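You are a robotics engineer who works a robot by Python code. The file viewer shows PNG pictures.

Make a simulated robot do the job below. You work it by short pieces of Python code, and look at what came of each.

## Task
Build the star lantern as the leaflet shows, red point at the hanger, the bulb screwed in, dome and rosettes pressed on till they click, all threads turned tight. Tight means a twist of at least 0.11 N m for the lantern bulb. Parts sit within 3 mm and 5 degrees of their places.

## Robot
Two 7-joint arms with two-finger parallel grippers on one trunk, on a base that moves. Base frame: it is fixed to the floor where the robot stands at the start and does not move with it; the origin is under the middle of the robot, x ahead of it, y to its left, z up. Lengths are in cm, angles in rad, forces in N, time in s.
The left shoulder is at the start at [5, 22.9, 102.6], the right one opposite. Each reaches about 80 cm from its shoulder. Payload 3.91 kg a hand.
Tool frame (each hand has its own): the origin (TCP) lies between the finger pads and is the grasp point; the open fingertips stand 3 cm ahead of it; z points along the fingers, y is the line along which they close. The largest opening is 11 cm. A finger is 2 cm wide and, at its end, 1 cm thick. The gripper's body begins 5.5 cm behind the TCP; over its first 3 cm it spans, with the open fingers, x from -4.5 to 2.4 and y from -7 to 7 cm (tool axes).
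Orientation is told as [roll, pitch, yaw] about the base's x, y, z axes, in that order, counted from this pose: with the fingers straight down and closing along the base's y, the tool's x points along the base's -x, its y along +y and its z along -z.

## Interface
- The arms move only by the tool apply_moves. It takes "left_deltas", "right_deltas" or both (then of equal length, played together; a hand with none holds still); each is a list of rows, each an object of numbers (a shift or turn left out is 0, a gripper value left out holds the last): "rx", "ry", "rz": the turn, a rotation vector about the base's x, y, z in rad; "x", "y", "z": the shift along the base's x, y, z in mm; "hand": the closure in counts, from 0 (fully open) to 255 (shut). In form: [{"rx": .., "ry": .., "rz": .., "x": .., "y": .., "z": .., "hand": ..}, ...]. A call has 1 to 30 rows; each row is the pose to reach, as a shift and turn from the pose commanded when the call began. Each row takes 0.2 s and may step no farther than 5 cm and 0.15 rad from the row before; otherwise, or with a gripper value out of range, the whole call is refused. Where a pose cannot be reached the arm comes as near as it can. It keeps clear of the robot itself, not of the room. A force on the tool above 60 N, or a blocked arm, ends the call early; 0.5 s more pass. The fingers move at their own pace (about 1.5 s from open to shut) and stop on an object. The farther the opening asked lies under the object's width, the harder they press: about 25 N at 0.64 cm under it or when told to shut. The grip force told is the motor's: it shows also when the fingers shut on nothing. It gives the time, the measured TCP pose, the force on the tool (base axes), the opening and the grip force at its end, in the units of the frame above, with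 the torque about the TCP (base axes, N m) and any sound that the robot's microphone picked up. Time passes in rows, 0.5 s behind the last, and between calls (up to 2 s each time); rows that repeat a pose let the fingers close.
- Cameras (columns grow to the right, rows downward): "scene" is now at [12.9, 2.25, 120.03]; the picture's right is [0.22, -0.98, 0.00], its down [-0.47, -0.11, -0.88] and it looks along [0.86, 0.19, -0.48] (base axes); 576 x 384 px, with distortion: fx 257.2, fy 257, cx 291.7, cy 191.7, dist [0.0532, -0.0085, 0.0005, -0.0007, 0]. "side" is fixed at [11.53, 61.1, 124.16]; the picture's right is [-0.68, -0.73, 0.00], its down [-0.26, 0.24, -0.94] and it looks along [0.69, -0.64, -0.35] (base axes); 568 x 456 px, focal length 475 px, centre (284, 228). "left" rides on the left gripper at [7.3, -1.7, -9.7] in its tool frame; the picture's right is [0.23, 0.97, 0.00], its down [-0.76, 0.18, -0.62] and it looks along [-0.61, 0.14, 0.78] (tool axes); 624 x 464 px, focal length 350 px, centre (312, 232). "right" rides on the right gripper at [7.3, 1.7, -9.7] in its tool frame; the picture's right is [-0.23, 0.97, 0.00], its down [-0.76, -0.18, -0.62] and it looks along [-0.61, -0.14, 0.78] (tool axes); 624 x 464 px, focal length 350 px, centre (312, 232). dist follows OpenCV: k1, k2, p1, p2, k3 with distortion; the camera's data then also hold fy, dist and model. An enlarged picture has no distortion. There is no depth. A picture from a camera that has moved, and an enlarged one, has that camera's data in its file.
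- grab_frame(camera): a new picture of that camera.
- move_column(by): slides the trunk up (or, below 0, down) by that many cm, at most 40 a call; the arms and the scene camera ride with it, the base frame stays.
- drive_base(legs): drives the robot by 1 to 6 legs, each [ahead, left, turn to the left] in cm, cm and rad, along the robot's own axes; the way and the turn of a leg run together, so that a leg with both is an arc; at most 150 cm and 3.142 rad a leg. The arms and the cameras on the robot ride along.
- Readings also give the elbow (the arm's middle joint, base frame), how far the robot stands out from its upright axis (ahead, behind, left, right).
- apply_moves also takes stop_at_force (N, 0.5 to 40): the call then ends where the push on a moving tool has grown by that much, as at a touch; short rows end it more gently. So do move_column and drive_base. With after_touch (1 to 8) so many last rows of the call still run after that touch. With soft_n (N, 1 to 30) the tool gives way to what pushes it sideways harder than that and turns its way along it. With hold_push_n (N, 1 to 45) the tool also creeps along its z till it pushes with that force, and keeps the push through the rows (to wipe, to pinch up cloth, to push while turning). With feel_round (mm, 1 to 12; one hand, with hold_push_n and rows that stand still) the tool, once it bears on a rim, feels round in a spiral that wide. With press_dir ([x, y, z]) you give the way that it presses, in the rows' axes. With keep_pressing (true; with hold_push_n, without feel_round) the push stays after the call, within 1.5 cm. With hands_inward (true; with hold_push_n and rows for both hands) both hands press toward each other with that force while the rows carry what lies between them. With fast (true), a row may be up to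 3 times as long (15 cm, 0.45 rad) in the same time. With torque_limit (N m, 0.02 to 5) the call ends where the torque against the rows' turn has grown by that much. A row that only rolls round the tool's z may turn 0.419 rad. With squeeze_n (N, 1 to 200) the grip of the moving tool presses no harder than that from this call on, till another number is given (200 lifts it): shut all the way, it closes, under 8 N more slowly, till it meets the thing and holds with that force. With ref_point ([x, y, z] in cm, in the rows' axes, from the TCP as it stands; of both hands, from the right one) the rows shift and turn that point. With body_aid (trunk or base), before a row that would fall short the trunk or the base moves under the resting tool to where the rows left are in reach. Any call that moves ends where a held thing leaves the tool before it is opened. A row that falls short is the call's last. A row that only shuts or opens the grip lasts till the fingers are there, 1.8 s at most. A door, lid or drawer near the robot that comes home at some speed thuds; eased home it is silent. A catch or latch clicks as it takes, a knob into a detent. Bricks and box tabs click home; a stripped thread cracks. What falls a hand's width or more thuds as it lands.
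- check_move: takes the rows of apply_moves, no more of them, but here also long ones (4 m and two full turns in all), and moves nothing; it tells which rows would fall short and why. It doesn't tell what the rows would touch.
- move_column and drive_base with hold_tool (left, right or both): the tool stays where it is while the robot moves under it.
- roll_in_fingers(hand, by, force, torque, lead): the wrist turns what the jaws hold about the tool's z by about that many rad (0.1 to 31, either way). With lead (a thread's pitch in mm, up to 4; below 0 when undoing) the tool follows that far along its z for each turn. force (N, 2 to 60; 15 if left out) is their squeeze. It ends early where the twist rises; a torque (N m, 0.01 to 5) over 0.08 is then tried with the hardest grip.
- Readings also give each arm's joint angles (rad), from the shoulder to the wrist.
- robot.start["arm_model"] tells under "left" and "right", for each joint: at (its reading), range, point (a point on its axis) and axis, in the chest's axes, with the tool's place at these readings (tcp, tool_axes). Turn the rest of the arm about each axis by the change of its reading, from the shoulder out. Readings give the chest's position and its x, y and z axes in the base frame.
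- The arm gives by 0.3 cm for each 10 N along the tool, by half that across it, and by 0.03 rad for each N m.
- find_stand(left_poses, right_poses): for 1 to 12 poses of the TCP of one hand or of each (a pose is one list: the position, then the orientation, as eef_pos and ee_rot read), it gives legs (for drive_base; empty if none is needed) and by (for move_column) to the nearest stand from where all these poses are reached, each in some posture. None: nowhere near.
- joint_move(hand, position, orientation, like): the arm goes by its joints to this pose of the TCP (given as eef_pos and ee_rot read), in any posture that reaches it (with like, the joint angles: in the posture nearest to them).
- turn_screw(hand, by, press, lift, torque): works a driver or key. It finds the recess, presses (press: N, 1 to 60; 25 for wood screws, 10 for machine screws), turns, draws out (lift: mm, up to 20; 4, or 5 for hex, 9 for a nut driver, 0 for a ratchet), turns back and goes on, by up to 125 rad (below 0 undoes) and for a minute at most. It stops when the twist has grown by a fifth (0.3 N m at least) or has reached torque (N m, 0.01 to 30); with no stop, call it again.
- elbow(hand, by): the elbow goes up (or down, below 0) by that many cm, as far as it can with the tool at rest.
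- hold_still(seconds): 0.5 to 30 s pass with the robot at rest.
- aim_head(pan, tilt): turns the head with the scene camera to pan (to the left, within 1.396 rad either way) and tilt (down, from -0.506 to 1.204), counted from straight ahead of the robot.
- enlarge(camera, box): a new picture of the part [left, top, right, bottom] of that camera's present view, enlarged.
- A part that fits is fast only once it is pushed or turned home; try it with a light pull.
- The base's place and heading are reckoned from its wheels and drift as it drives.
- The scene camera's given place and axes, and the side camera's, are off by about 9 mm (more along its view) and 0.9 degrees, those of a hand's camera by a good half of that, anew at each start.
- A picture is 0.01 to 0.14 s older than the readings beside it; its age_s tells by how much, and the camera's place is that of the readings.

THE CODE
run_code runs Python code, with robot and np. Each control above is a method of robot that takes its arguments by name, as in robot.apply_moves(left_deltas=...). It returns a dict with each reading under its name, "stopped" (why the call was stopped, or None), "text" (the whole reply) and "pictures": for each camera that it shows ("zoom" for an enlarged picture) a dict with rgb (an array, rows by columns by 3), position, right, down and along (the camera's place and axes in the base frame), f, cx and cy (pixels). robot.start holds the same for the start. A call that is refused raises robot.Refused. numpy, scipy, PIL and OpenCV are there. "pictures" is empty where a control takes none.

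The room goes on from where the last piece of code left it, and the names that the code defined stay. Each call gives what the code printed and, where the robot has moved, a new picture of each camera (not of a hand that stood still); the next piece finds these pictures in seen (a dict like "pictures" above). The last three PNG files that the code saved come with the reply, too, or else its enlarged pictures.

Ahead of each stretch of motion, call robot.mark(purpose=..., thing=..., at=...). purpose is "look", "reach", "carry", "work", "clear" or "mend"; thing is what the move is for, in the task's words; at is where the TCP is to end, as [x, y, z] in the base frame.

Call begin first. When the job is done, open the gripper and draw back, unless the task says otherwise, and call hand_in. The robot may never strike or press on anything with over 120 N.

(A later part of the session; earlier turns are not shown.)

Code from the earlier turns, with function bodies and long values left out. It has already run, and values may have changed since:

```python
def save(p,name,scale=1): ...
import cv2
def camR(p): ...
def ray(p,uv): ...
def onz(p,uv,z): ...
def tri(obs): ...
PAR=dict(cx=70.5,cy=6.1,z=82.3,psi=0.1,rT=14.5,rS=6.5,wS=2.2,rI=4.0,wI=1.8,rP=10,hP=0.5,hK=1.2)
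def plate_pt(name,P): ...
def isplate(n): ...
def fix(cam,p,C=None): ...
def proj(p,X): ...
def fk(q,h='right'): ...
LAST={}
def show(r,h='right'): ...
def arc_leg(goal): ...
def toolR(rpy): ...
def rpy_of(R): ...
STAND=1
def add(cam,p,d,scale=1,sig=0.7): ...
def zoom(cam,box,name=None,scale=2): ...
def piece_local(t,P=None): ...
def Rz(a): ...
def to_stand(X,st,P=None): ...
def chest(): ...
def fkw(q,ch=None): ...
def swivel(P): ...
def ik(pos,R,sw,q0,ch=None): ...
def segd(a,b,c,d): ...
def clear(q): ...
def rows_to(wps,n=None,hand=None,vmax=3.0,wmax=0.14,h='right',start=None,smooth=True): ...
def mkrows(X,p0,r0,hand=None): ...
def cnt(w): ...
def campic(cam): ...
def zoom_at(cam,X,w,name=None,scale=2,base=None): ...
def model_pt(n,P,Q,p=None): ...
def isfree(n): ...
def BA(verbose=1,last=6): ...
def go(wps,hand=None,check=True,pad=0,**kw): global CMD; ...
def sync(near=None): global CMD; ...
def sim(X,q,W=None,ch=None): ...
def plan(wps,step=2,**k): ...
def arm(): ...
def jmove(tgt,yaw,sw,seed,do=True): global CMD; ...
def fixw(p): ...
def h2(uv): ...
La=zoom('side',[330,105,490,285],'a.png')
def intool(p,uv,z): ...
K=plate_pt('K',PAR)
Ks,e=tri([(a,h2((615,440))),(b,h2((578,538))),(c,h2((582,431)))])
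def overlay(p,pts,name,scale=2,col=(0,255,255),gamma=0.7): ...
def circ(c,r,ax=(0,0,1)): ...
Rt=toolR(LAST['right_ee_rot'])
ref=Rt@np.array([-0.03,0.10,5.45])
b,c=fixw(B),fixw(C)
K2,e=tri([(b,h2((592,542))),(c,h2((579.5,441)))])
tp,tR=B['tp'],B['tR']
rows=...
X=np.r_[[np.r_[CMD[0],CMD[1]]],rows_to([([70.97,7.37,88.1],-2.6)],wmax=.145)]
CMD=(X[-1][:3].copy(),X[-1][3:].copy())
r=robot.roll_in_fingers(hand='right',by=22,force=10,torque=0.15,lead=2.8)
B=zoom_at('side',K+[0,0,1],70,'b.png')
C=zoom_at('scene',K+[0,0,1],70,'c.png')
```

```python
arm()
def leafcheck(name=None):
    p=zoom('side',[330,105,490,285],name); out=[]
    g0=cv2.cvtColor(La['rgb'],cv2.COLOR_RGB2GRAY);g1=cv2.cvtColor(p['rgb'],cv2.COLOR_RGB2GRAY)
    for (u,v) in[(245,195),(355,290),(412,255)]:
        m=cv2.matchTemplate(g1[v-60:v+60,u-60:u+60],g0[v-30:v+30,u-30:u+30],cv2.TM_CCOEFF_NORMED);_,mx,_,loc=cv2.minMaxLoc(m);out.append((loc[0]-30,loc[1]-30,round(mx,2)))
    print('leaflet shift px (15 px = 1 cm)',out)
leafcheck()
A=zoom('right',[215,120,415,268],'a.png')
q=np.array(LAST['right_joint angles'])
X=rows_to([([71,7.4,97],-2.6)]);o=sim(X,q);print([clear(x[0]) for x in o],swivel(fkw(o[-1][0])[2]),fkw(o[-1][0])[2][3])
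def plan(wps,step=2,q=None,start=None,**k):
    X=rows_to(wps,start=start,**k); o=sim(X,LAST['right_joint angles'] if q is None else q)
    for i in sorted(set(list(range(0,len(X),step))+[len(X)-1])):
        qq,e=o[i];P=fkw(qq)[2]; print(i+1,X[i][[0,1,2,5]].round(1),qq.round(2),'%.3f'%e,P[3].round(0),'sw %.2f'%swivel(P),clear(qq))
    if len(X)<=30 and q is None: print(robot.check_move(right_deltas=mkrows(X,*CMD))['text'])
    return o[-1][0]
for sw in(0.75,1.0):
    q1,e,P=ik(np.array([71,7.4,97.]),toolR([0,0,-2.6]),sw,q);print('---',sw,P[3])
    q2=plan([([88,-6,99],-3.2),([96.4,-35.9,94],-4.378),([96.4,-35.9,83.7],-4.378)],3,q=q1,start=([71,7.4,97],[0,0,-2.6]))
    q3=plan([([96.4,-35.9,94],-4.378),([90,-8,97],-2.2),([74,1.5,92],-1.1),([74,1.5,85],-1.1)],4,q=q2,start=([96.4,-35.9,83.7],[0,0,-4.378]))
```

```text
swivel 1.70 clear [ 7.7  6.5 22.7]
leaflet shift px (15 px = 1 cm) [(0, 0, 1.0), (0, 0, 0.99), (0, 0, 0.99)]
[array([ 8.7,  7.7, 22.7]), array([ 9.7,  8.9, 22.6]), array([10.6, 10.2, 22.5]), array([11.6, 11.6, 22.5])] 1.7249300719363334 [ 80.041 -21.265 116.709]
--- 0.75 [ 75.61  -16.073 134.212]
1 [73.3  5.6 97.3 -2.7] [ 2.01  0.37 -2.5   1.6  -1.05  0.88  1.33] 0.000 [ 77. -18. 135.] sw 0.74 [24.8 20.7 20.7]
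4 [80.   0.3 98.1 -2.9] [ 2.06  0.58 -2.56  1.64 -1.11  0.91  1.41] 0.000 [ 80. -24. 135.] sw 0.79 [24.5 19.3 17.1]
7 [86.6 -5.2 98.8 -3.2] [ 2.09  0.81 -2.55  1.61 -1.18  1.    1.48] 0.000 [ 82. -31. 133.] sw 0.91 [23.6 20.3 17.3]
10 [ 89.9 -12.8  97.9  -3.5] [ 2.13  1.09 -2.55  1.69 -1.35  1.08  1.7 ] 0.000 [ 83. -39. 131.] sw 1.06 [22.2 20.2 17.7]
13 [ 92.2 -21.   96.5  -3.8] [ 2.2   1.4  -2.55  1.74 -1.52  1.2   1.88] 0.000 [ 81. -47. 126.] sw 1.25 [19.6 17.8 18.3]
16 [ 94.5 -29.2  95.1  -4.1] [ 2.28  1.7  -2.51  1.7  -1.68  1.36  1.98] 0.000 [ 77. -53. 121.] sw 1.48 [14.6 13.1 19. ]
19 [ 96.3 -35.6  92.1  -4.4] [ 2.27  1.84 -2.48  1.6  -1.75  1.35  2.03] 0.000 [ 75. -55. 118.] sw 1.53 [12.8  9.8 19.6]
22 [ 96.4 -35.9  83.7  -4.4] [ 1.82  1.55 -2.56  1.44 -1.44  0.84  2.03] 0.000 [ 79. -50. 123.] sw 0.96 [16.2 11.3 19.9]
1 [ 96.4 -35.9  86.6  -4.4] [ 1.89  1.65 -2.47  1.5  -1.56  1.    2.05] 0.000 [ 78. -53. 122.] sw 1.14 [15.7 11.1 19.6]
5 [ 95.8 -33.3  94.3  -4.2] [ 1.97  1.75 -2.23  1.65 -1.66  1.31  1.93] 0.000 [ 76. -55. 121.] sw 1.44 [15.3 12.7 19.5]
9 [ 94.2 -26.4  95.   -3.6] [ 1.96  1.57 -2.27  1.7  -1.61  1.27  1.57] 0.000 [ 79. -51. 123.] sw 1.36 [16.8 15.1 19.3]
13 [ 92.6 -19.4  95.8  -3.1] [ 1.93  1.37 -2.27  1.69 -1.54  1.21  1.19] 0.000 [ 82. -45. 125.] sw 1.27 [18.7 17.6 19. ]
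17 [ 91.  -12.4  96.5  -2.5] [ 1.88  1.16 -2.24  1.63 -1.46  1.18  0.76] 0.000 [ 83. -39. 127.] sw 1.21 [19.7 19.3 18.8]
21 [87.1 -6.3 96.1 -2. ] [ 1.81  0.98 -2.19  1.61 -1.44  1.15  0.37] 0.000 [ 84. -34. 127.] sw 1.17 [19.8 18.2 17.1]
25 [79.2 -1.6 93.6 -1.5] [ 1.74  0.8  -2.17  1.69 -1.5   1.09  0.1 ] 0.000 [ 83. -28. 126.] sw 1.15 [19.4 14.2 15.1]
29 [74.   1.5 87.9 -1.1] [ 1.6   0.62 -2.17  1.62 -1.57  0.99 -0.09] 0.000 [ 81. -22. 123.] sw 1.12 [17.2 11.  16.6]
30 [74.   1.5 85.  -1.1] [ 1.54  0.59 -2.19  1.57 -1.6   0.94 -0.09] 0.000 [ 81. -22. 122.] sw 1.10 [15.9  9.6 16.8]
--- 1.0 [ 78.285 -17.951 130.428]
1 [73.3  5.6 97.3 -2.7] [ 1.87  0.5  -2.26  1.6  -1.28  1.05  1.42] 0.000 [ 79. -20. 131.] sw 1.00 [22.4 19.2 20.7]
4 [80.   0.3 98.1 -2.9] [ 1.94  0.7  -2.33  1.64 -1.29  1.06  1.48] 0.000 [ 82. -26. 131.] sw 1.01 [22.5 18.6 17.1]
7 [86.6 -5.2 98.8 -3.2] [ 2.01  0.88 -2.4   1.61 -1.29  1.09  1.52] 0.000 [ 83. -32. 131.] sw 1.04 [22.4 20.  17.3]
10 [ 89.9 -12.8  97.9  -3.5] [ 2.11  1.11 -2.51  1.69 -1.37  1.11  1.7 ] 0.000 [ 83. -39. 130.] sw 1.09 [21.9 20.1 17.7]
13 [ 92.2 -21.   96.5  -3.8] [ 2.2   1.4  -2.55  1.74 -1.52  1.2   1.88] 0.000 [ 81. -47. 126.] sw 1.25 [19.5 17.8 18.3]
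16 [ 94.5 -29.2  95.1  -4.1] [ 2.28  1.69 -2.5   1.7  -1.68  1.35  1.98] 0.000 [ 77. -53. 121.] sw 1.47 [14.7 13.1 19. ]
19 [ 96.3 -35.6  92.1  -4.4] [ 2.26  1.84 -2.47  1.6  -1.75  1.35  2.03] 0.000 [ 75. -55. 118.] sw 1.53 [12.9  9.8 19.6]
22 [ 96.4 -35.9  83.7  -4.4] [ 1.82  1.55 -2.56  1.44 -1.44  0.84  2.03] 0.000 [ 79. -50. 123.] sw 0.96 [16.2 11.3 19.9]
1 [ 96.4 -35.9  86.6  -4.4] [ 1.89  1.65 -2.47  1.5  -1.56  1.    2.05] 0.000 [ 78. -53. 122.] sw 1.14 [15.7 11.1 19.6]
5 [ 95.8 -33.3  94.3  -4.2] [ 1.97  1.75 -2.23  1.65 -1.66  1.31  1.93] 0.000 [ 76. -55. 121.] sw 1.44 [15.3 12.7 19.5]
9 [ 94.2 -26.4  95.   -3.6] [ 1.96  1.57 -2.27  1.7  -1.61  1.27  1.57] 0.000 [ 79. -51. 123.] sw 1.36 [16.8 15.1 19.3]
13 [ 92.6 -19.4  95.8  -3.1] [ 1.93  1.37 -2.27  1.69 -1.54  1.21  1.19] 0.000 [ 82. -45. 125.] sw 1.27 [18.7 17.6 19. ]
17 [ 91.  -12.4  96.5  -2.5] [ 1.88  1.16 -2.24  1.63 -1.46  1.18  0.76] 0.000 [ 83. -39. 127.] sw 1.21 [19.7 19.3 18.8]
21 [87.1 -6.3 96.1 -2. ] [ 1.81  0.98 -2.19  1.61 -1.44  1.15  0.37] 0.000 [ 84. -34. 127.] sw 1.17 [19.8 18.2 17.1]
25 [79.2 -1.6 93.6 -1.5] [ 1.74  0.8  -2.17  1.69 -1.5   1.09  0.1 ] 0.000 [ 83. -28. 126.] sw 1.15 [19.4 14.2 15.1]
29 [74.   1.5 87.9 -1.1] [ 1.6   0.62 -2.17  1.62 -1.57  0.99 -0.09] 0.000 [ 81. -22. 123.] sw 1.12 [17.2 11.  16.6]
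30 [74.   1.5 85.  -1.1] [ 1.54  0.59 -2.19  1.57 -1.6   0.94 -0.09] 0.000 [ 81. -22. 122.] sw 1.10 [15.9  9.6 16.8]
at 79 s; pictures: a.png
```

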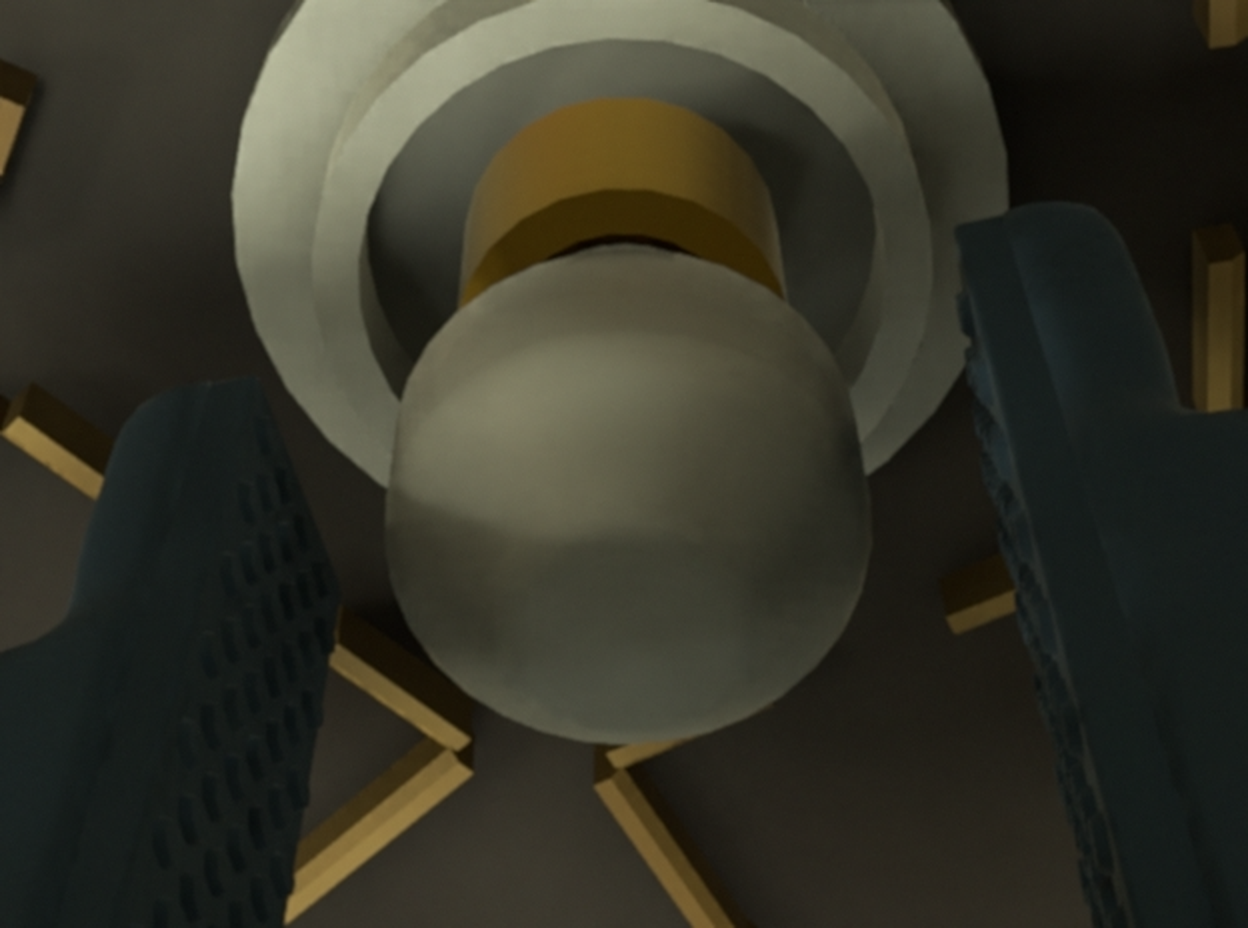

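```python
print('fingers',intool(A,h2((258,378)),2.98),intool(A,h2((955,228)),2.98))
robot.mark(purpose='clear',thing='lantern bulb',at=[70.95,7.4,91.7])
r=robot.move_column(by=4.2);show(r)
r=robot.elbow(hand='right',by=13);show(r);sync();arm();print(r['trunk travel left (down, up)'])
q2=plan([([73,7,94],-2.7),([88,-4,97],-3.2),([97,-24,94],-4.0),([96.4,-35.9,91],-4.378)],2)
R8=zoom('right',[0,0,624,464],'a.png');S8=zoom('side',[185,225,385,355],'b.png');C8=zoom('scene',[160,160,340,290],'c.png')
```

```text
fingers [ 0.954 -2.709  2.98 ] [0.968 2.197 2.98 ]
t 79.6 stopped the arm was blocked (the scanner: something stands in the trunk's way); the commanded pose is now the measured one | pos [70.93, 7.4, 87.43] rot [0.008, -0.018, -2.606] F [-0.6, -0.8, 1.4] T [0.03, 0.02, 0.03] open 4.8 grip 0.0
   q [1.161, 0.503, -1.504, 1.417, -1.894, 1.398, 1.347] elbow [78.23, -20.76, 112.87] base [31.47, -25.2, 0.949] chest [31.14, -25.0, 123.71]
   >> stops so far: 2
   >> stopped: the arm was blocked (the scanner: something stands in the trunk's way); the commanded pose is now the measured one
t 81.2 stopped None | pos [70.93, 7.43, 87.43] rot [0.006, -0.017, -2.606] F [0.3, -0.4, 0.6] T [-0.01, -0.03, 0.03] open 4.8 grip 0.1
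   q [1.651, 0.342, -2.306, 1.414, -1.325, 0.902, 1.367] elbow [77.45, -15.03, 125.07] base [31.47, -25.2, 0.949] chest [31.07, -24.99, 123.75]
   >> stops so far: 2
swivel 0.94 clear [18.3 14.4 22.7]
[-45.6, 4.7]
1 [71.8  7.3 90.2 -2.6] [ 1.72  0.38 -2.3   1.46 -1.3   0.93  1.39] 0.000 [ 78. -16. 127.] sw 0.95 [19.7 15.9 22.4]
3 [74.5  5.9 94.  -2.7] [ 1.81  0.47 -2.3   1.52 -1.28  0.98  1.44] 0.000 [ 79. -19. 129.] sw 0.96 [21.4 17.6 21. ]
5 [78.9  2.7 95.2 -2.9] [ 1.86  0.6  -2.34  1.55 -1.27  0.99  1.48] 0.000 [ 81. -23. 130.] sw 0.96 [21.8 17.6 18.9]
7 [83.5 -0.7 96.1 -3. ] [ 1.91  0.72 -2.38  1.55 -1.26  1.01  1.49] 0.000 [ 82. -27. 130.] sw 0.97 [22.  18.3 18.1]
9 [87.7 -4.3 96.8 -3.2] [ 1.95  0.83 -2.42  1.53 -1.25  1.04  1.52] 0.000 [ 83. -30. 130.] sw 0.98 [22.  19.8 18.8]
11 [90.3 -9.2 96.2 -3.4] [ 2.    0.97 -2.49  1.57 -1.29  1.03  1.63] 0.000 [ 83. -34. 130.] sw 0.99 [21.9 20.2 18.9]
13 [ 92.7 -14.4  95.4  -3.6] [ 2.05  1.11 -2.55  1.59 -1.34  1.04  1.74] 0.000 [ 83. -39. 129.] sw 1.03 [21.4 20.1 20.1]
15 [ 95.  -19.6  94.7  -3.8] [ 2.08  1.26 -2.55  1.57 -1.4   1.08  1.83] 0.000 [ 82. -43. 127.] sw 1.10 [20.3 19.1 21.4]
17 [ 96.7 -24.8  93.7  -4. ] [ 2.11  1.41 -2.55  1.55 -1.47  1.13  1.9 ] 0.000 [ 81. -47. 125.] sw 1.18 [18.9 17.3 22. ]
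19 [ 96.7 -30.4  92.4  -4.2] [ 2.16  1.61 -2.54  1.57 -1.59  1.2   1.99] 0.000 [ 78. -52. 122.] sw 1.31 [16.1 13.9 20.9]
21 [ 96.4 -35.9  91.   -4.4] [ 2.17  1.8  -2.46  1.57 -1.7   1.27  2.04] 0.000 [ 75. -55. 119.] sw 1.44 [13.8 10.4 19.6]
every row is in reach
at 81 s; pictures: scene, side, a.png, b.png, c.png
```

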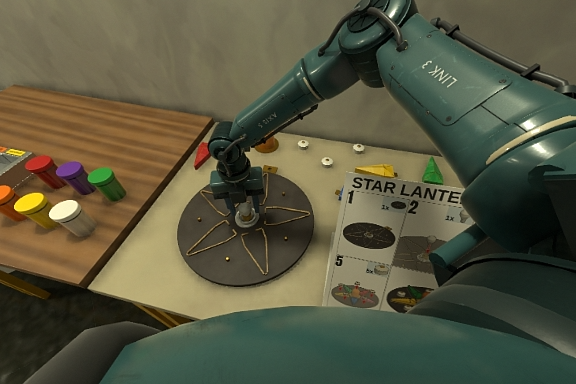

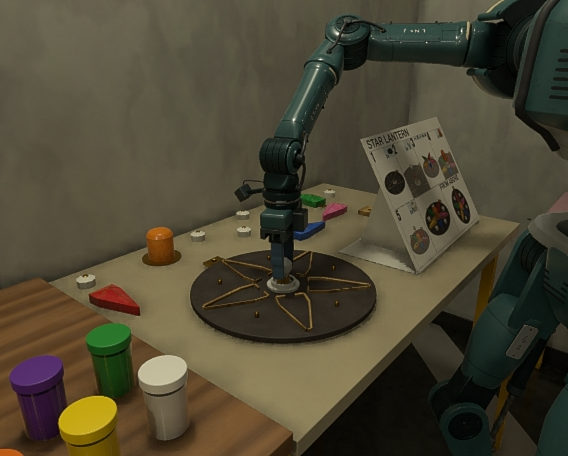

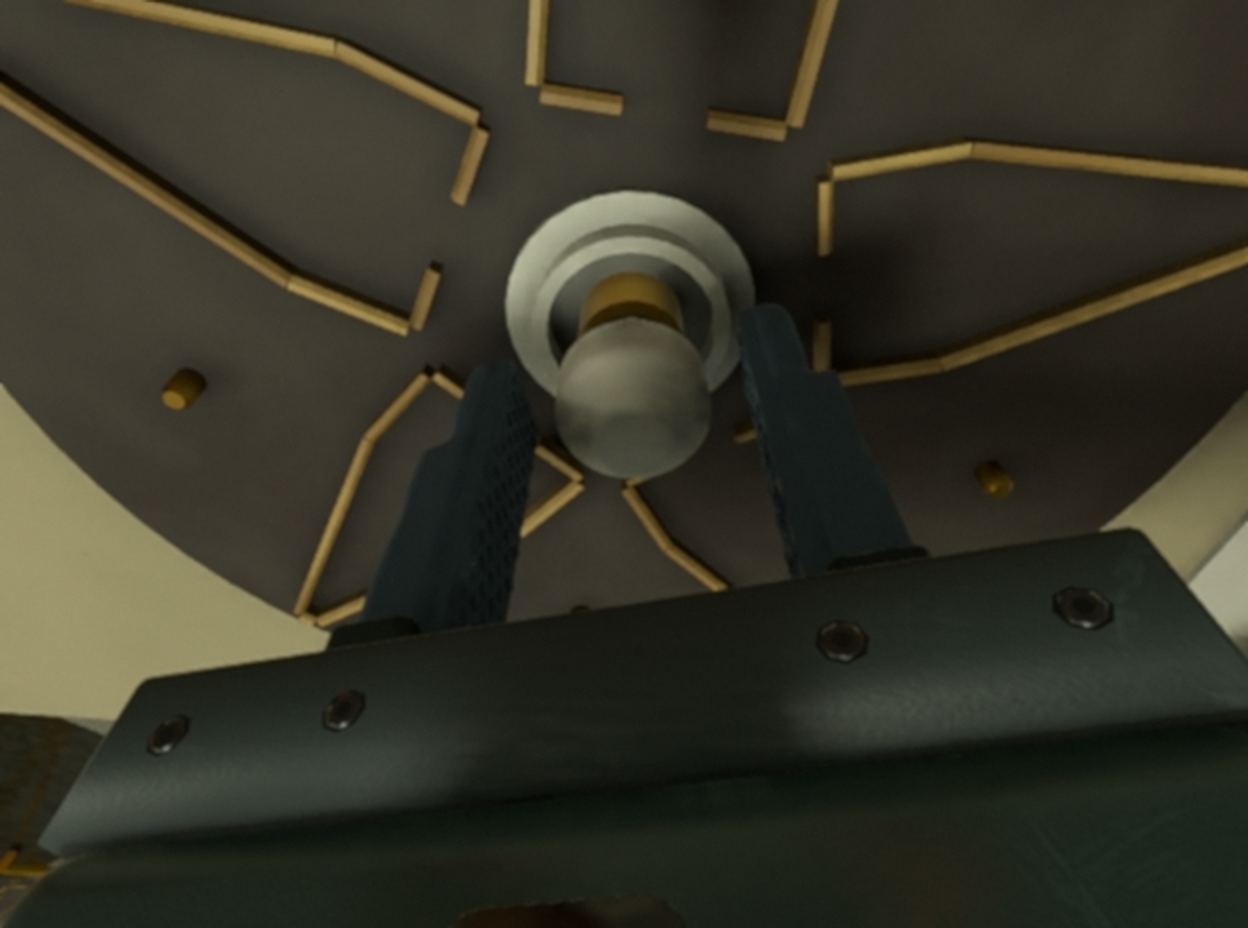

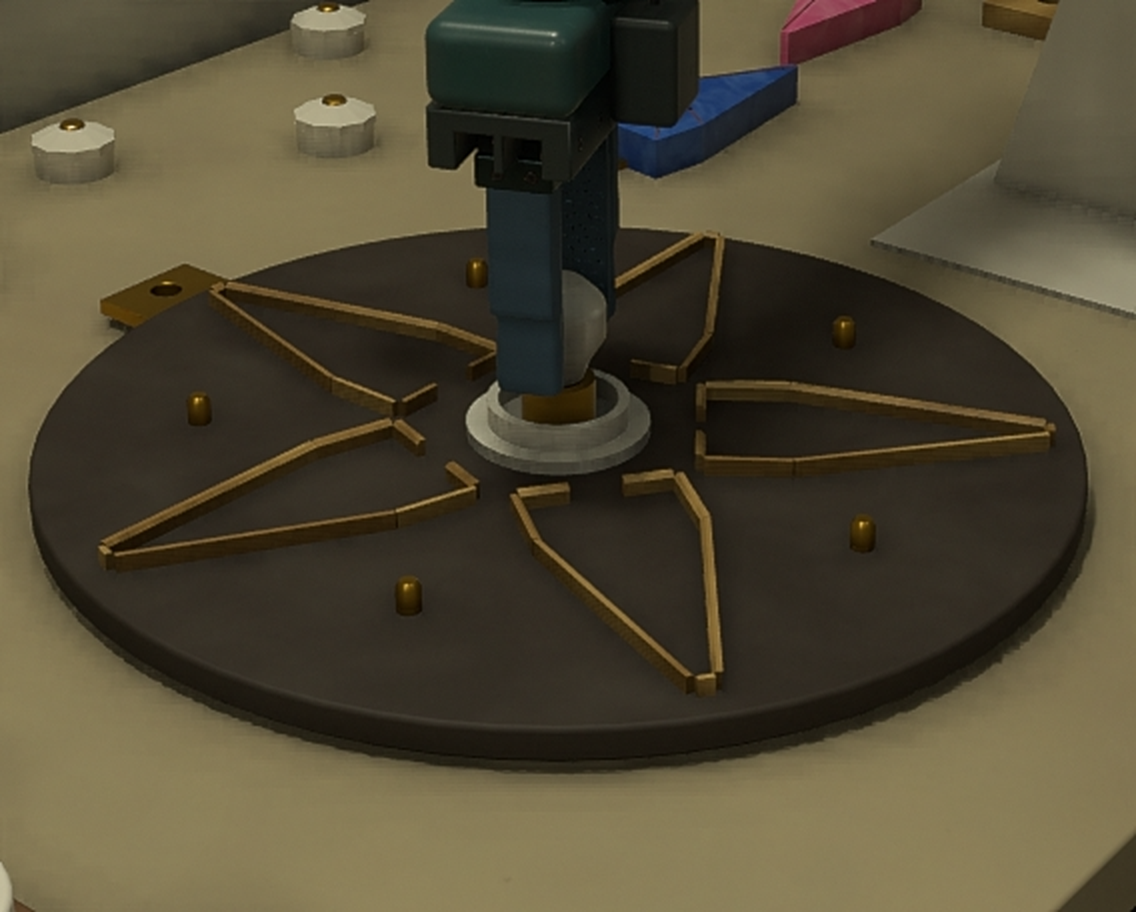

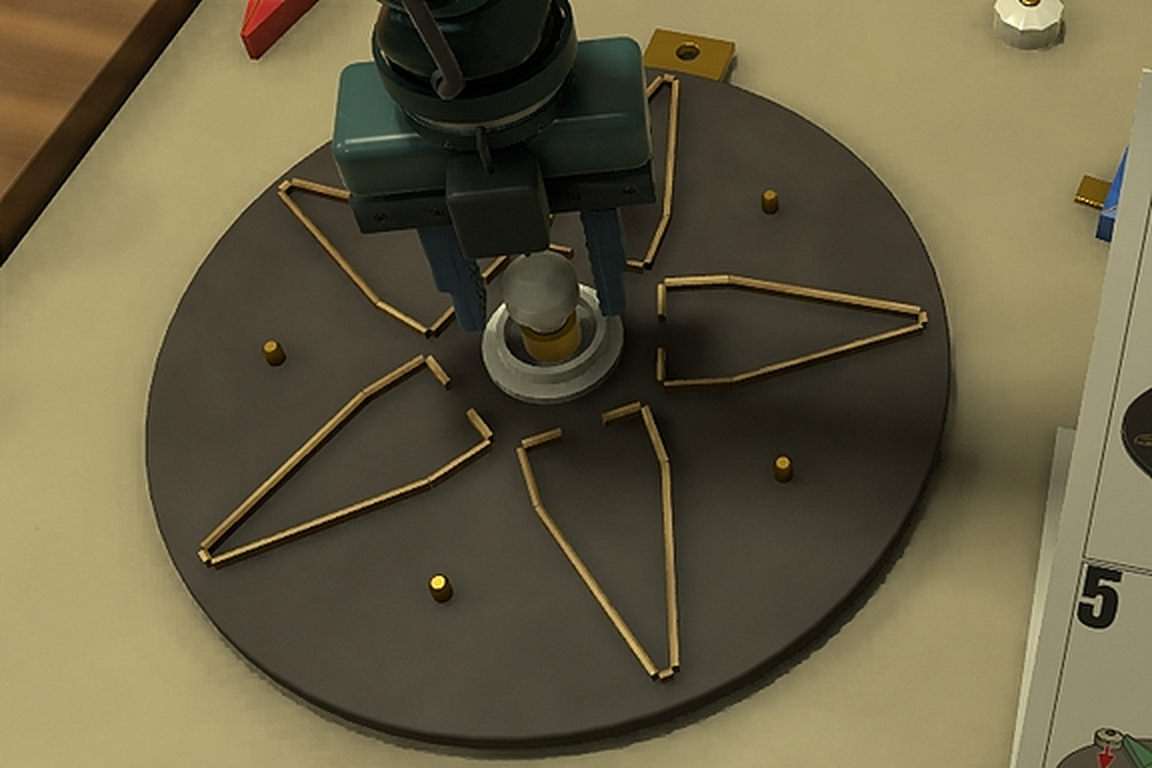

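```python
_pp=plate_pt
EP=1
def plate_pt(n,P,ep=None):
    if '@' in n: n,ep=n.split('@');ep=int(ep)
    if ep:
        P=dict(P);P.update(cx=P['cx%d'%ep],cy=P['cy%d'%ep],psi=P['psi%d'%ep])
    return _pp(n,P)
_ip=isplate
def isplate(n): return _ip(n.split('@')[0])
def addp(cam,p,d,scale=2,sig=.7): add(cam,p,{(k+'@%d'%EP if _ip(k) else k):v for k,v in d.items()},scale,sig)
PAR.update(cx1=70.93,cy1=7.4,psi1=.157)
addp('right',R8,dict(IL0=(534,92),IR0=(793,133),IR1=(485,122),SR1=(335,49),SL1=(288,283),IL1=(413,332),IR2=(427,372),SR2=(366,440),T2=(305,621),IL2=(584,483),IR3=(623,488),SR3=(669,549),SR4=(941,366),IL4=(825,176),SL4=(971,152),P1=(174,399),P3=(1001,487)),2,.6)
addp('side',S8,dict(T0=(217,288),SL0=(333,379),SR0=(437,325),IL0=(398,403),T1=(105,550),SR1=(314,443),SL1=(397,513),IR1=(394,421),IL1=(477,485),T2=(706,679),SR2=(535,539),SL2=(707,517),IR2=(515,492),IL2=(677,471),T3=(1050,427),SR3=(794,460),SL3=(791,384),IR3=(701,458),IL3=(702,382),T4=(712,234),SR4=(711,330),IR4=(683,367),P0=(199,395),P1=(408,579),P2=(862,519),P3=(843,320),P4=(476,261)),2,.7)
addp('scene',C8,{**dict(T0=(668,77),SR0=(667,215),IR0=(646,266),T1=(284,185),SL1=(378,302),IL1=(429,332),T2=(204,556),SR2=(362,394),SL2=(429,481),IR2=(425,356),IL2=(491,438),T3=(666,675),SR3=(536,505),SL3=(665,461),IR3=(519,444),IL3=(643,405),T4=(924,317),SR4=(732,381),SL4=(728,278),IR4=(661,383),IL4=(661,282),P1=(270,346),P2=(439,582),P3=(783,462),P4=(770,195)),'rc.R':(1029,1),'red.Tb':(255,57)},2,.6)
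BA()
print(onz(fixw(A),h2((629,500)),85.5))
```

```text
cost 258.8460020714955 8
cx=71.110(0.027) cy=7.482(0.025) z=81.897(0.068) psi=0.157(0.001) rT=16.462(0.014) rS=7.849(0.008) wS=2.744(0.005) rI=4.792(0.006) wI=2.728(0.005) rP=12.202(0.011) hP=0.406(0.011) hK=1.490(0.027) zt=79.998(0.071) pw=2.492(0.011) pb=2.817(0.028) pl=8.358(0.029) ph=1.736(0.026) pA=2.949(0.030) pa=0.174(0.030) hR=2.006(0.038) fw=0.979(0.014) fz=2.986(0.057) fy=5.565(0.017) redx=89.375(0.057) redy=33.863(0.046) reda=-2.927(0.003) blux=89.742(0.030) bluy=-15.424(0.038) blua=-1.565(0.003) yelx=102.381(0.035) yely=-21.944(0.039) yela=1.849(0.004) pnkx=96.053(0.032) pnky=-34.691(0.034) pnka=1.905(0.003) grnx=105.830(0.058) grny=-35.575(0.044) grna=0.135(0.006) rax=98.926(0.083) ray=34.690(0.059) rbx=104.842(0.070) rby=5.262(0.046) rcx=99.681(0.047) rcy=-4.927(0.040) rdx=110.022(0.080) rdy=-12.402(0.053) rex=108.174(0.108) rey=-45.188(0.092) s0x=-0.062(0.062) s0y=-0.005(0.057) s0a=-0.011(0.001) cx1=70.838(0.029) cy1=7.531(0.027) psi1=0.157(0.001)
left [ 0.686 -0.214  0.346] [-3.887  6.591 -1.062] [0.099 0.111 0.109 0.002 0.002 0.002]
right [-0.151 -0.14  -1.016] [-1.544 -7.812  1.08 ] [0.021 0.041 0.058 0.001 0.001 0.001]
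scene [-0.22  -0.172 -0.131] [  4.263 -13.742  -2.614] [0.067 0.088 0.065 0.001 0.001 0.001]
side [ 0.015  0.53  -0.592] [ -6.189 -10.426  -1.652] [0.111 0.089 0.093 0.001 0.001 0.001]
leaf1 [ 77.906 -14.689  80.144] [0.038 0.034 0.074]
leafTL [ 74.002 -15.348 106.346] [0.067 0.039 0.134]
blk1 [ 90.881 -38.429  81.148] [0.041 0.035 0.099]
blk1b [ 90.899 -38.451  79.963] [0.041 0.036 0.1  ]
bulb [ 88.882 -41.251  85.126] [0.048 0.039 0.097]
blk2 [ 91.347 -43.421  79.938] [0.405 0.119 1.585]
blk3 [ 86.645 -44.129  80.862] [0.301 0.078 0.682]
blk4 [ 86.012 -39.183  81.256] [0.181 0.047 0.382]
right 6 rms 0.66 worst bulb 1.5
right 5 rms 0.76 worst pnk.cL 1.5
right 21 rms 0.98 worst K 2.0
right 17 rms 0.90 worst P3@1 1.8
side 27 rms 0.78 worst SR4@1 2.1
scene 27 rms 0.57 worst rc.R 1.3
  pose right [ 0.029 -0.004  0.002] [0.307 0.372 1.127]
  pose scene [ 0.01  -0.004  0.008] [ 0.095  0.328 -0.058]
  pose left [0.015 0.013 0.009] [-1.594  0.921  0.908]
  pose right [ 0.002 -0.02  -0.021] [ 0.826 -0.239  0.024]
  pose right [-0.004  0.022  0.017] [-1.111  0.381 -0.392]
  pose right [-0.004  0.023 -0.011] [-1.066  0.304 -1.256]
  pose right [ 0.043 -0.016 -0.016] [ 0.904  2.048 -0.24 ]
  pose scene [-0.006  0.001 -0.004] [ 0.151 -0.136 -0.478]
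[70.815  7.606 85.5  ]
at 81 s; pictures: none, as the robot has not moved
```

```python
GX=-1.3
def gpos(n,z): a=PAR[n+'a']; return np.array([PAR[n+'x']+GX*np.cos(a),PAR[n+'y']+GX*np.sin(a),z])
robot.mark(purpose='reach',thing='pink point',at=gpos('pnk',83.65).tolist())
yaw=PAR['pnka']-2*np.pi
r=go([([70.95,7.4,92.5],-2.62),([76,5,95],-2.8),([88,-4,97],-3.2),([97.5,-24,94],-4.0),(gpos('pnk',91),yaw)],hand=cnt(6.6),vmax=3.2);arm();leafcheck()
R9=zoom('right',[110,0,520,305],'a.png')
```

```text
t 85.6 stopped None | pos [96.58, -35.93, 90.93] rot [0.003, -0.004, 1.899] F [0.4, 0.3, -0.3] T [-0.04, 0.03, -0.02] open 6.57 grip 0.0
   q [1.768, 1.724, -2.175, 1.564, -1.595, 1.164, 2.044] elbow [76.01, -54.72, 121.98] base [31.47, -25.2, 0.949] chest [31.07, -24.93, 123.64]
   >> right joints allow a turn about the tool's z of: [0.873, -5.061]
   >> stops so far: 2
swivel 1.29 clear [16.1 12.2 19.8]
leaflet shift px (15 px = 1 cm) [(0, 0, 1.0), (0, 0, 0.98), (0, 0, 0.98)]
at 86 s; pictures: scene, right, side, a.png
```

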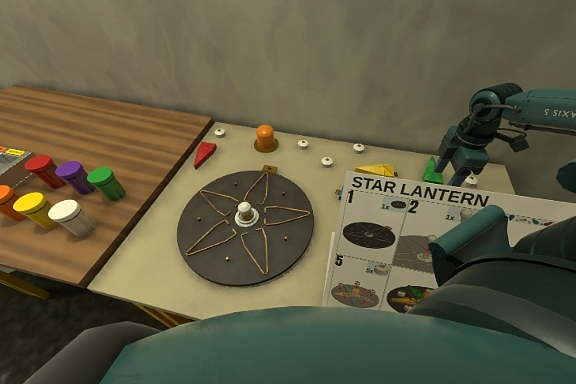

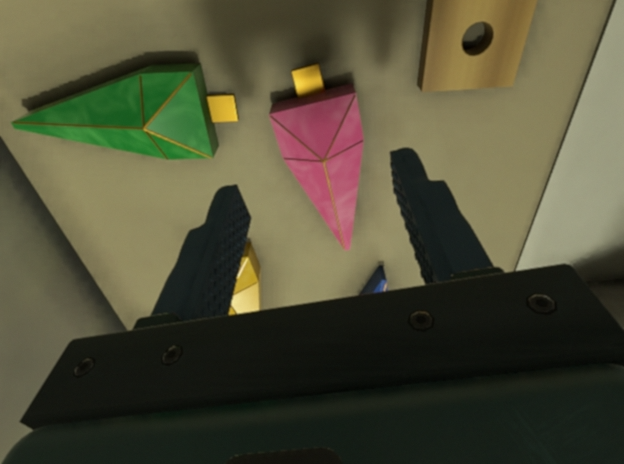

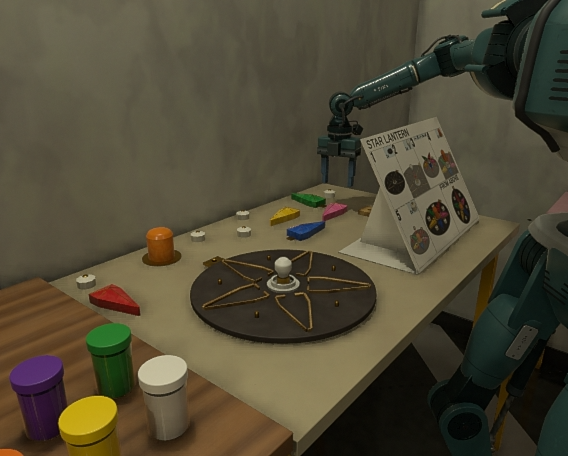

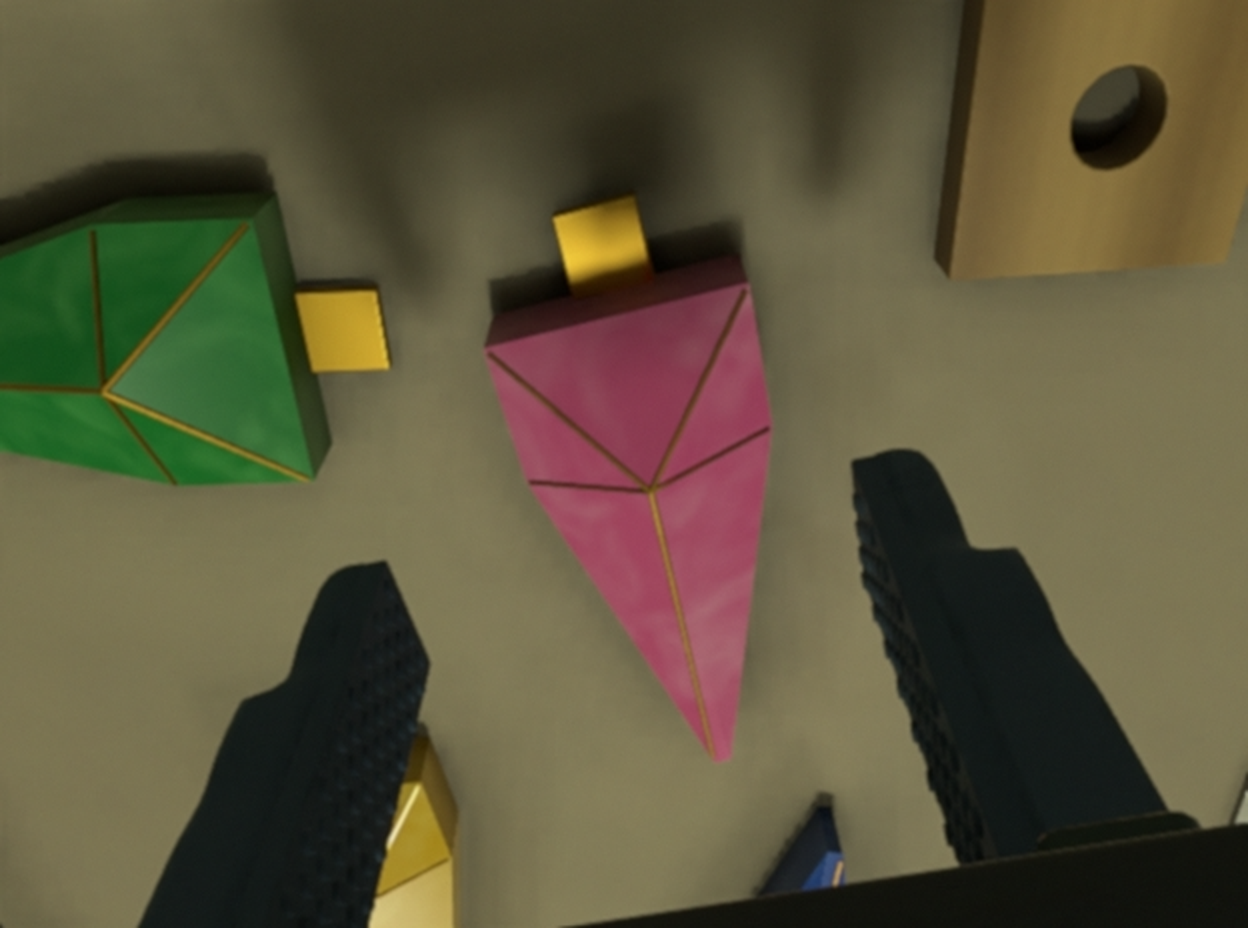

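```python
add('right',R9,{'pnk.A':(651,490),'pnk.T':(722,762),'pnk.cR':(485,349),'pnk.cL':(748,282),'pnk.cRb':(493,316),'pnk.cLb':(739,255),'pnk.sL':(772,428),'pnk.sR':(528,482),'grn.A':(104,391),'grn.cR':(253,218),'grn.cL':(314,481),'grn.cLb':(332,443),'grn.cRb':(275,193),'grn.sL':(176,486),'blk1':(949,279),'blk4':(1226,262)},2,.9)
w=dict(seen['right']);add('right',w,{'grn.T':(13,125)},1,.7)
BA()
print(gpos('pnk',83.65),PAR['pnka']);print('fingers',intool(R9,h2((385,561)),2.98),intool(R9,h2((851,462)),2.98))
a=fixw(R9);zt=PAR['zt'];cR=onz(a,h2((485,349)),zt+1.736);cL=onz(a,h2((748,282)),zt+1.736);T=onz(a,h2((722,762)),zt+1.736);m=(cR+cL)/2;print(m,T,np.linalg.norm(cR-cL),np.linalg.norm(T-m),np.arctan2(*(T-m)[[1,0]]),m+(T-m)/11.17*1.5)
```

```text
cost 274.3136427660286 7
cx=71.121(0.026) cy=7.454(0.024) z=81.848(0.067) psi=0.157(0.001) rT=16.468(0.014) rS=7.852(0.008) wS=2.745(0.005) rI=4.794(0.006) wI=2.729(0.005) rP=12.206(0.011) hP=0.406(0.011) hK=1.490(0.027) zt=79.944(0.069) pw=2.495(0.008) pb=2.832(0.019) pl=8.358(0.022) ph=1.740(0.024) pA=2.950(0.027) pa=0.162(0.022) hR=2.006(0.037) fw=0.976(0.014) fz=2.990(0.057) fy=5.554(0.017) redx=89.395(0.054) redy=33.833(0.044) reda=-2.927(0.003) blux=89.750(0.027) bluy=-15.485(0.031) blua=-1.566(0.003) yelx=102.392(0.031) yely=-21.997(0.034) yela=1.849(0.004) pnkx=96.055(0.025) pnky=-34.757(0.028) pnka=1.905(0.002) grnx=105.880(0.038) grny=-35.674(0.031) grna=0.133(0.003) rax=98.960(0.083) ray=34.657(0.058) rbx=104.872(0.069) rby=5.213(0.045) rcx=99.700(0.045) rcy=-4.977(0.039) rdx=110.052(0.078) rdy=-12.466(0.051) rex=108.197(0.106) rey=-45.283(0.089) s0x=-0.047(0.062) s0y=0.005(0.057) s0a=-0.011(0.001) cx1=70.842(0.028) cy1=7.507(0.026) psi1=0.157(0.001)
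left [ 0.689 -0.211  0.378] [-3.667  6.198 -0.551] [0.099 0.11  0.109 0.002 0.002 0.002]
right [-0.123 -0.144 -0.984] [-1.647 -8.554  1.565] [0.021 0.041 0.056 0.001 0.001 0.001]
scene [-0.239 -0.146 -0.128] [  4.172 -13.025  -2.331] [0.066 0.088 0.065 0.001 0.001 0.001]
side [-0.047  0.57  -0.583] [-6.082 -9.781 -1.721] [0.109 0.088 0.092 0.001 0.001 0.001]
leaf1 [ 77.908 -14.734  80.093] [0.037 0.033 0.074]
leafTL [ 74.001 -15.372 106.308] [0.067 0.039 0.133]
blk1 [ 90.87  -38.498  81.098] [0.036 0.031 0.096]
blk1b [ 90.891 -38.517  79.922] [0.038 0.033 0.1  ]
bulb [ 88.872 -41.312  85.09 ] [0.046 0.037 0.097]
blk2 [ 91.331 -43.49   79.878] [0.4   0.118 1.57 ]
blk3 [ 86.634 -44.193  80.829] [0.299 0.077 0.677]
blk4 [ 85.88  -39.24   80.991] [0.113 0.042 0.229]
right 21 rms 0.97 worst K 2.0
right 17 rms 0.90 worst P3@1 1.8
side 27 rms 0.79 worst SR4@1 2.1
scene 27 rms 0.57 worst rc.R 1.3
right 16 rms 0.62 worst pnk.T 1.2
right 1 rms 0.46 worst grn.T 0.5
  pose scene [ 0.01  -0.003  0.005] [ 0.084  0.454 -0.029]
  pose left [0.015 0.012 0.008] [-1.484  0.859  0.906]
  pose right [ 0.028 -0.026 -0.043] [0.998 0.38  0.218]
  pose right [0.024 0.012 0.012] [-0.797  1.267  0.045]
  pose right [ 0.     0.018 -0.008] [-0.851  0.571 -1.241]
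  pose right [ 0.047 -0.033 -0.016] [ 1.35   2.241 -0.268]
  pose scene [-0.006  0.002 -0.004] [ 0.099 -0.127 -0.487]
  pose right [0.013 0.068 0.045] [-2.462  0.127  0.124]
[ 96.481 -35.985  83.65 ] 1.9049498409355201
fingers [ 1.087 -3.458  2.98 ] [1.098 3.302 2.98 ]
[ 97.019 -37.579  81.68 ] [ 93.338 -26.951  81.68 ] 4.970423500093558 11.247306690231998 1.9042157962397952 [ 96.525 -36.152  81.68 ]
at 86 s; pictures: none, as the robot has not moved
```

```python
def grasp(pos,yaw,w,sq=12,n=5):
    r=go([(pos,yaw)],n=n,pad=2,hand=[cnt(w)]*(n+1)+[255],squeeze_n=sq);arm();return r
r=grasp([96.47,-36.07,83.62],1.905-2*np.pi,6.3)
H=zoom('right',[130,60,510,343],'a.png');zoom_at('side',[96,-35,82],90,'b.png');
```

```text
t 88.2 stopped None | pos [96.52, -36.13, 83.77] rot [0.003, 0.003, 1.9] F [0.1, 0.4, -0.5] T [0.02, 0.02, 0.02] open 4.93 grip 12.3
   q [1.607, 1.555, -2.337, 1.433, -1.45, 0.853, 2.025] elbow [79.1, -50.67, 122.46] base [31.47, -25.2, 0.949] chest [31.07, -24.92, 123.63]
   >> left_mean force: [0.04, 0.23, -0.06]
   >> right_mean force: [0.26, -0.15, 0.08]
   >> right joints allow a turn about the tool's z of: [0.873, -4.887]
   >> stops so far: 2
swivel 0.97 clear [16.  11.2 20. ]
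at 88 s; pictures: scene, right, side, a.png, b.png
```

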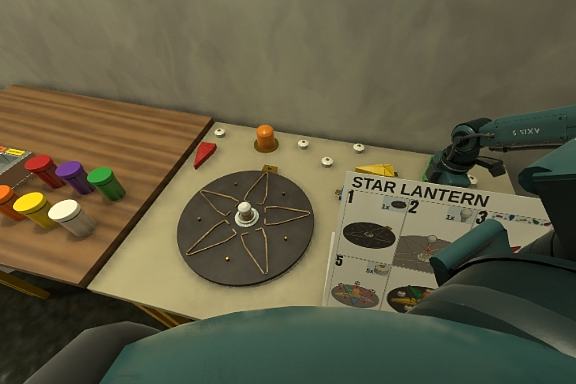

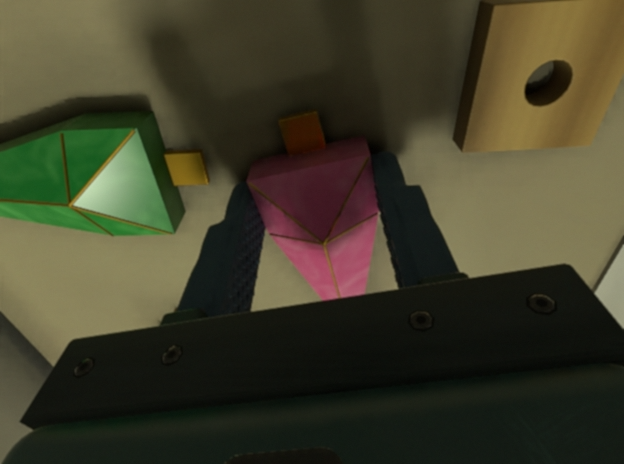

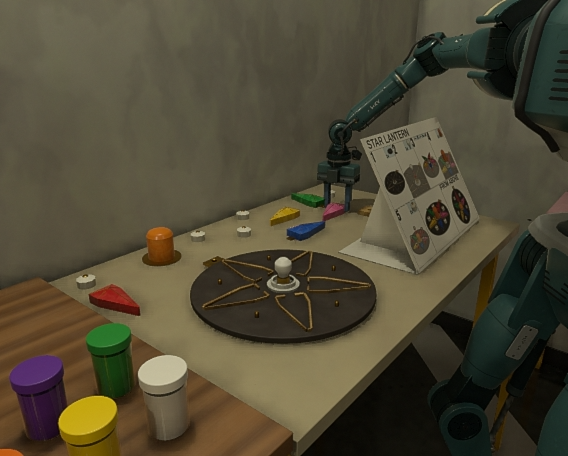

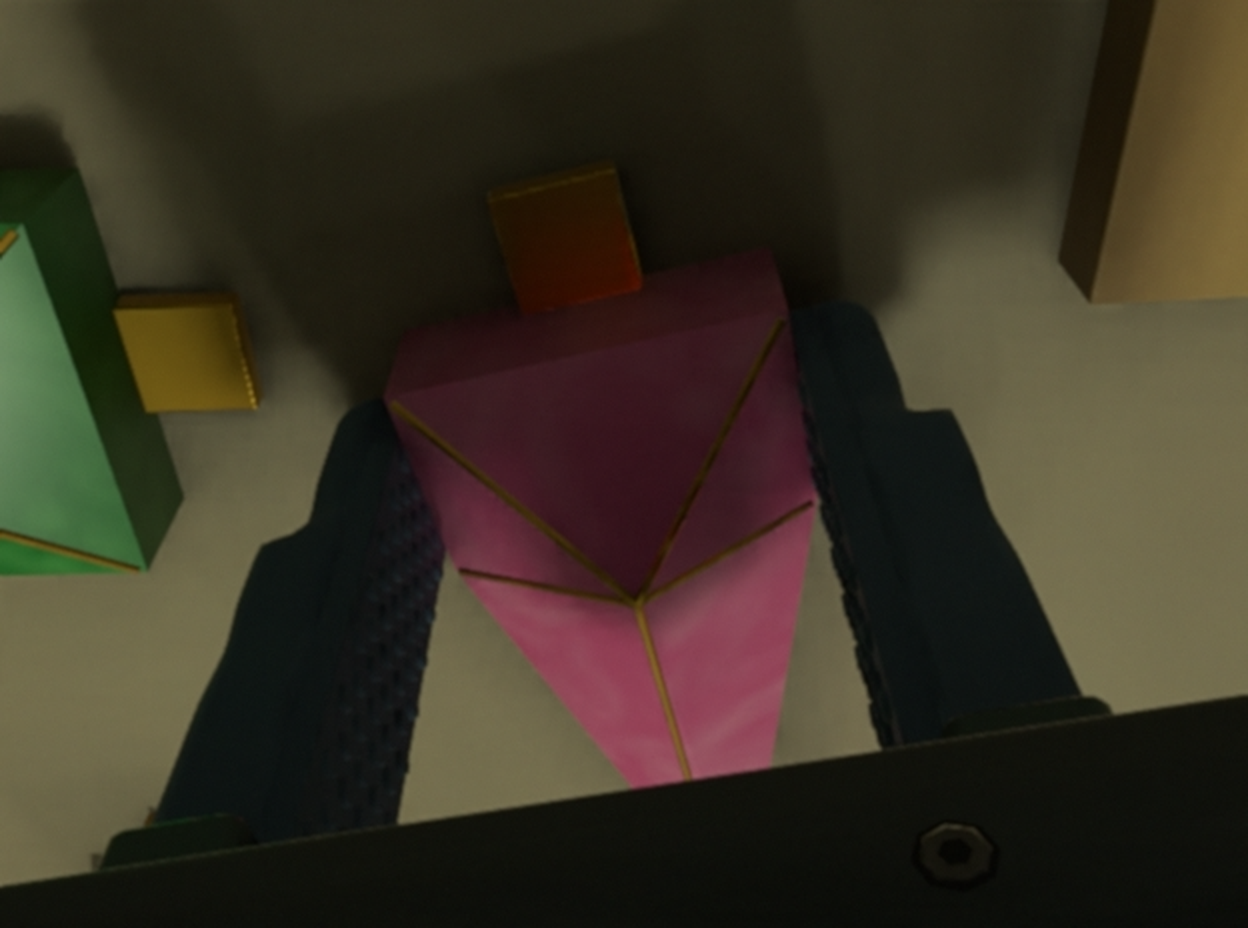

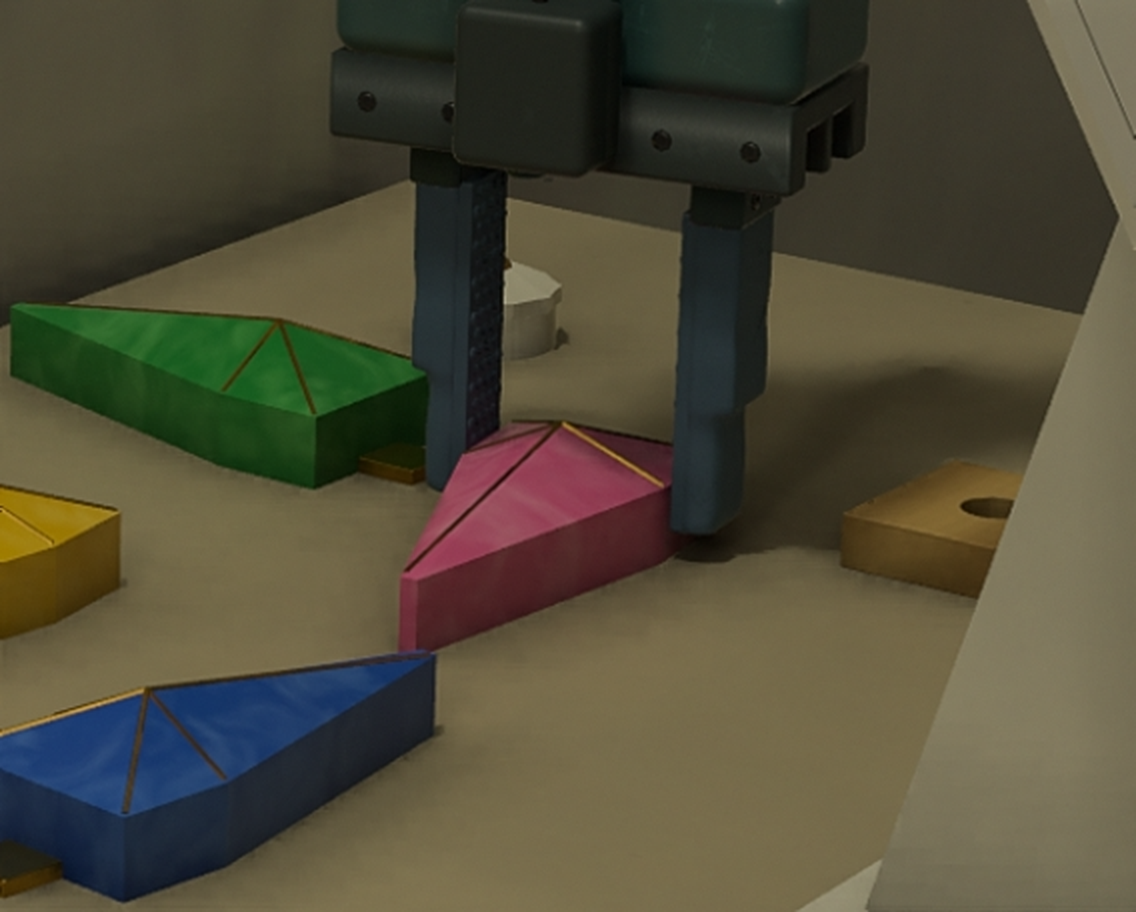

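```python
def fpos(k,z,r=6.5):
    a=PAR['psi%d'%EP]+k*2*np.pi/5; return to_stand(np.array([PAR['cx%d'%EP]+r*np.cos(a),PAR['cy%d'%EP]+r*np.sin(a),z]),STAND)
def fang(k): return PAR['psi%d'%EP]+k*2*np.pi/5+(0 if STAND==1 else PAR['s%da'%STAND])
ya=fang(4)-2*np.pi
robot.mark(purpose='carry',thing='pink point',at=fpos(4,85.2).tolist())
p=CMD[0]
r=go([([p[0],p[1],88.5],-4.378),([96,-28,93],-3.5),([91,-9,94],-2.0),(fpos(4,91)+[3,-1,0],ya),(fpos(4,86.9),ya)],vmax=3.4,wmax=.145);arm();leafcheck()
def look3(k,w=400):
    X=fpos(k,82,10)
    global H,Sd,Sc
    H=zoom('right',[312-w/2,30,312+w/2,30+w*464/624],'a.png');Sd=zoom_at('side',X,100,'b.png');Sc=zoom_at('scene',X,96,'c.png')
look3(4)
```

```text
NOT MOVED: right hand would fall short: row 24, 25, 26 (row 24: joint 6, 7 at its end (1 is at the shoulder); short by 1.2 cm and 2.618 rad; another posture of the arm reaches the last pose; with body_aid the robot looks for a place from which the rows are in reach)
Traceback (most recent call last):
  File "code44", line 8, in <module>
    r=go([([p[0],p[1],88.5],-4.378),([96,-28,93],-3.5),([91,-9,94],-2.0),(fpos(4,91)+[3,-1,0],ya),(fpos(4,86.9),ya)],vmax=3.4,wmax=.145);arm();leafcheck()
  File "code22", line 11, in go
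    if 'short' in t: print('NOT MOVED:',t); raise SystemExit
                                            ^^^^^^^^^^^^^^^^
SystemExit
at 88 s; pictures: scene, side
```

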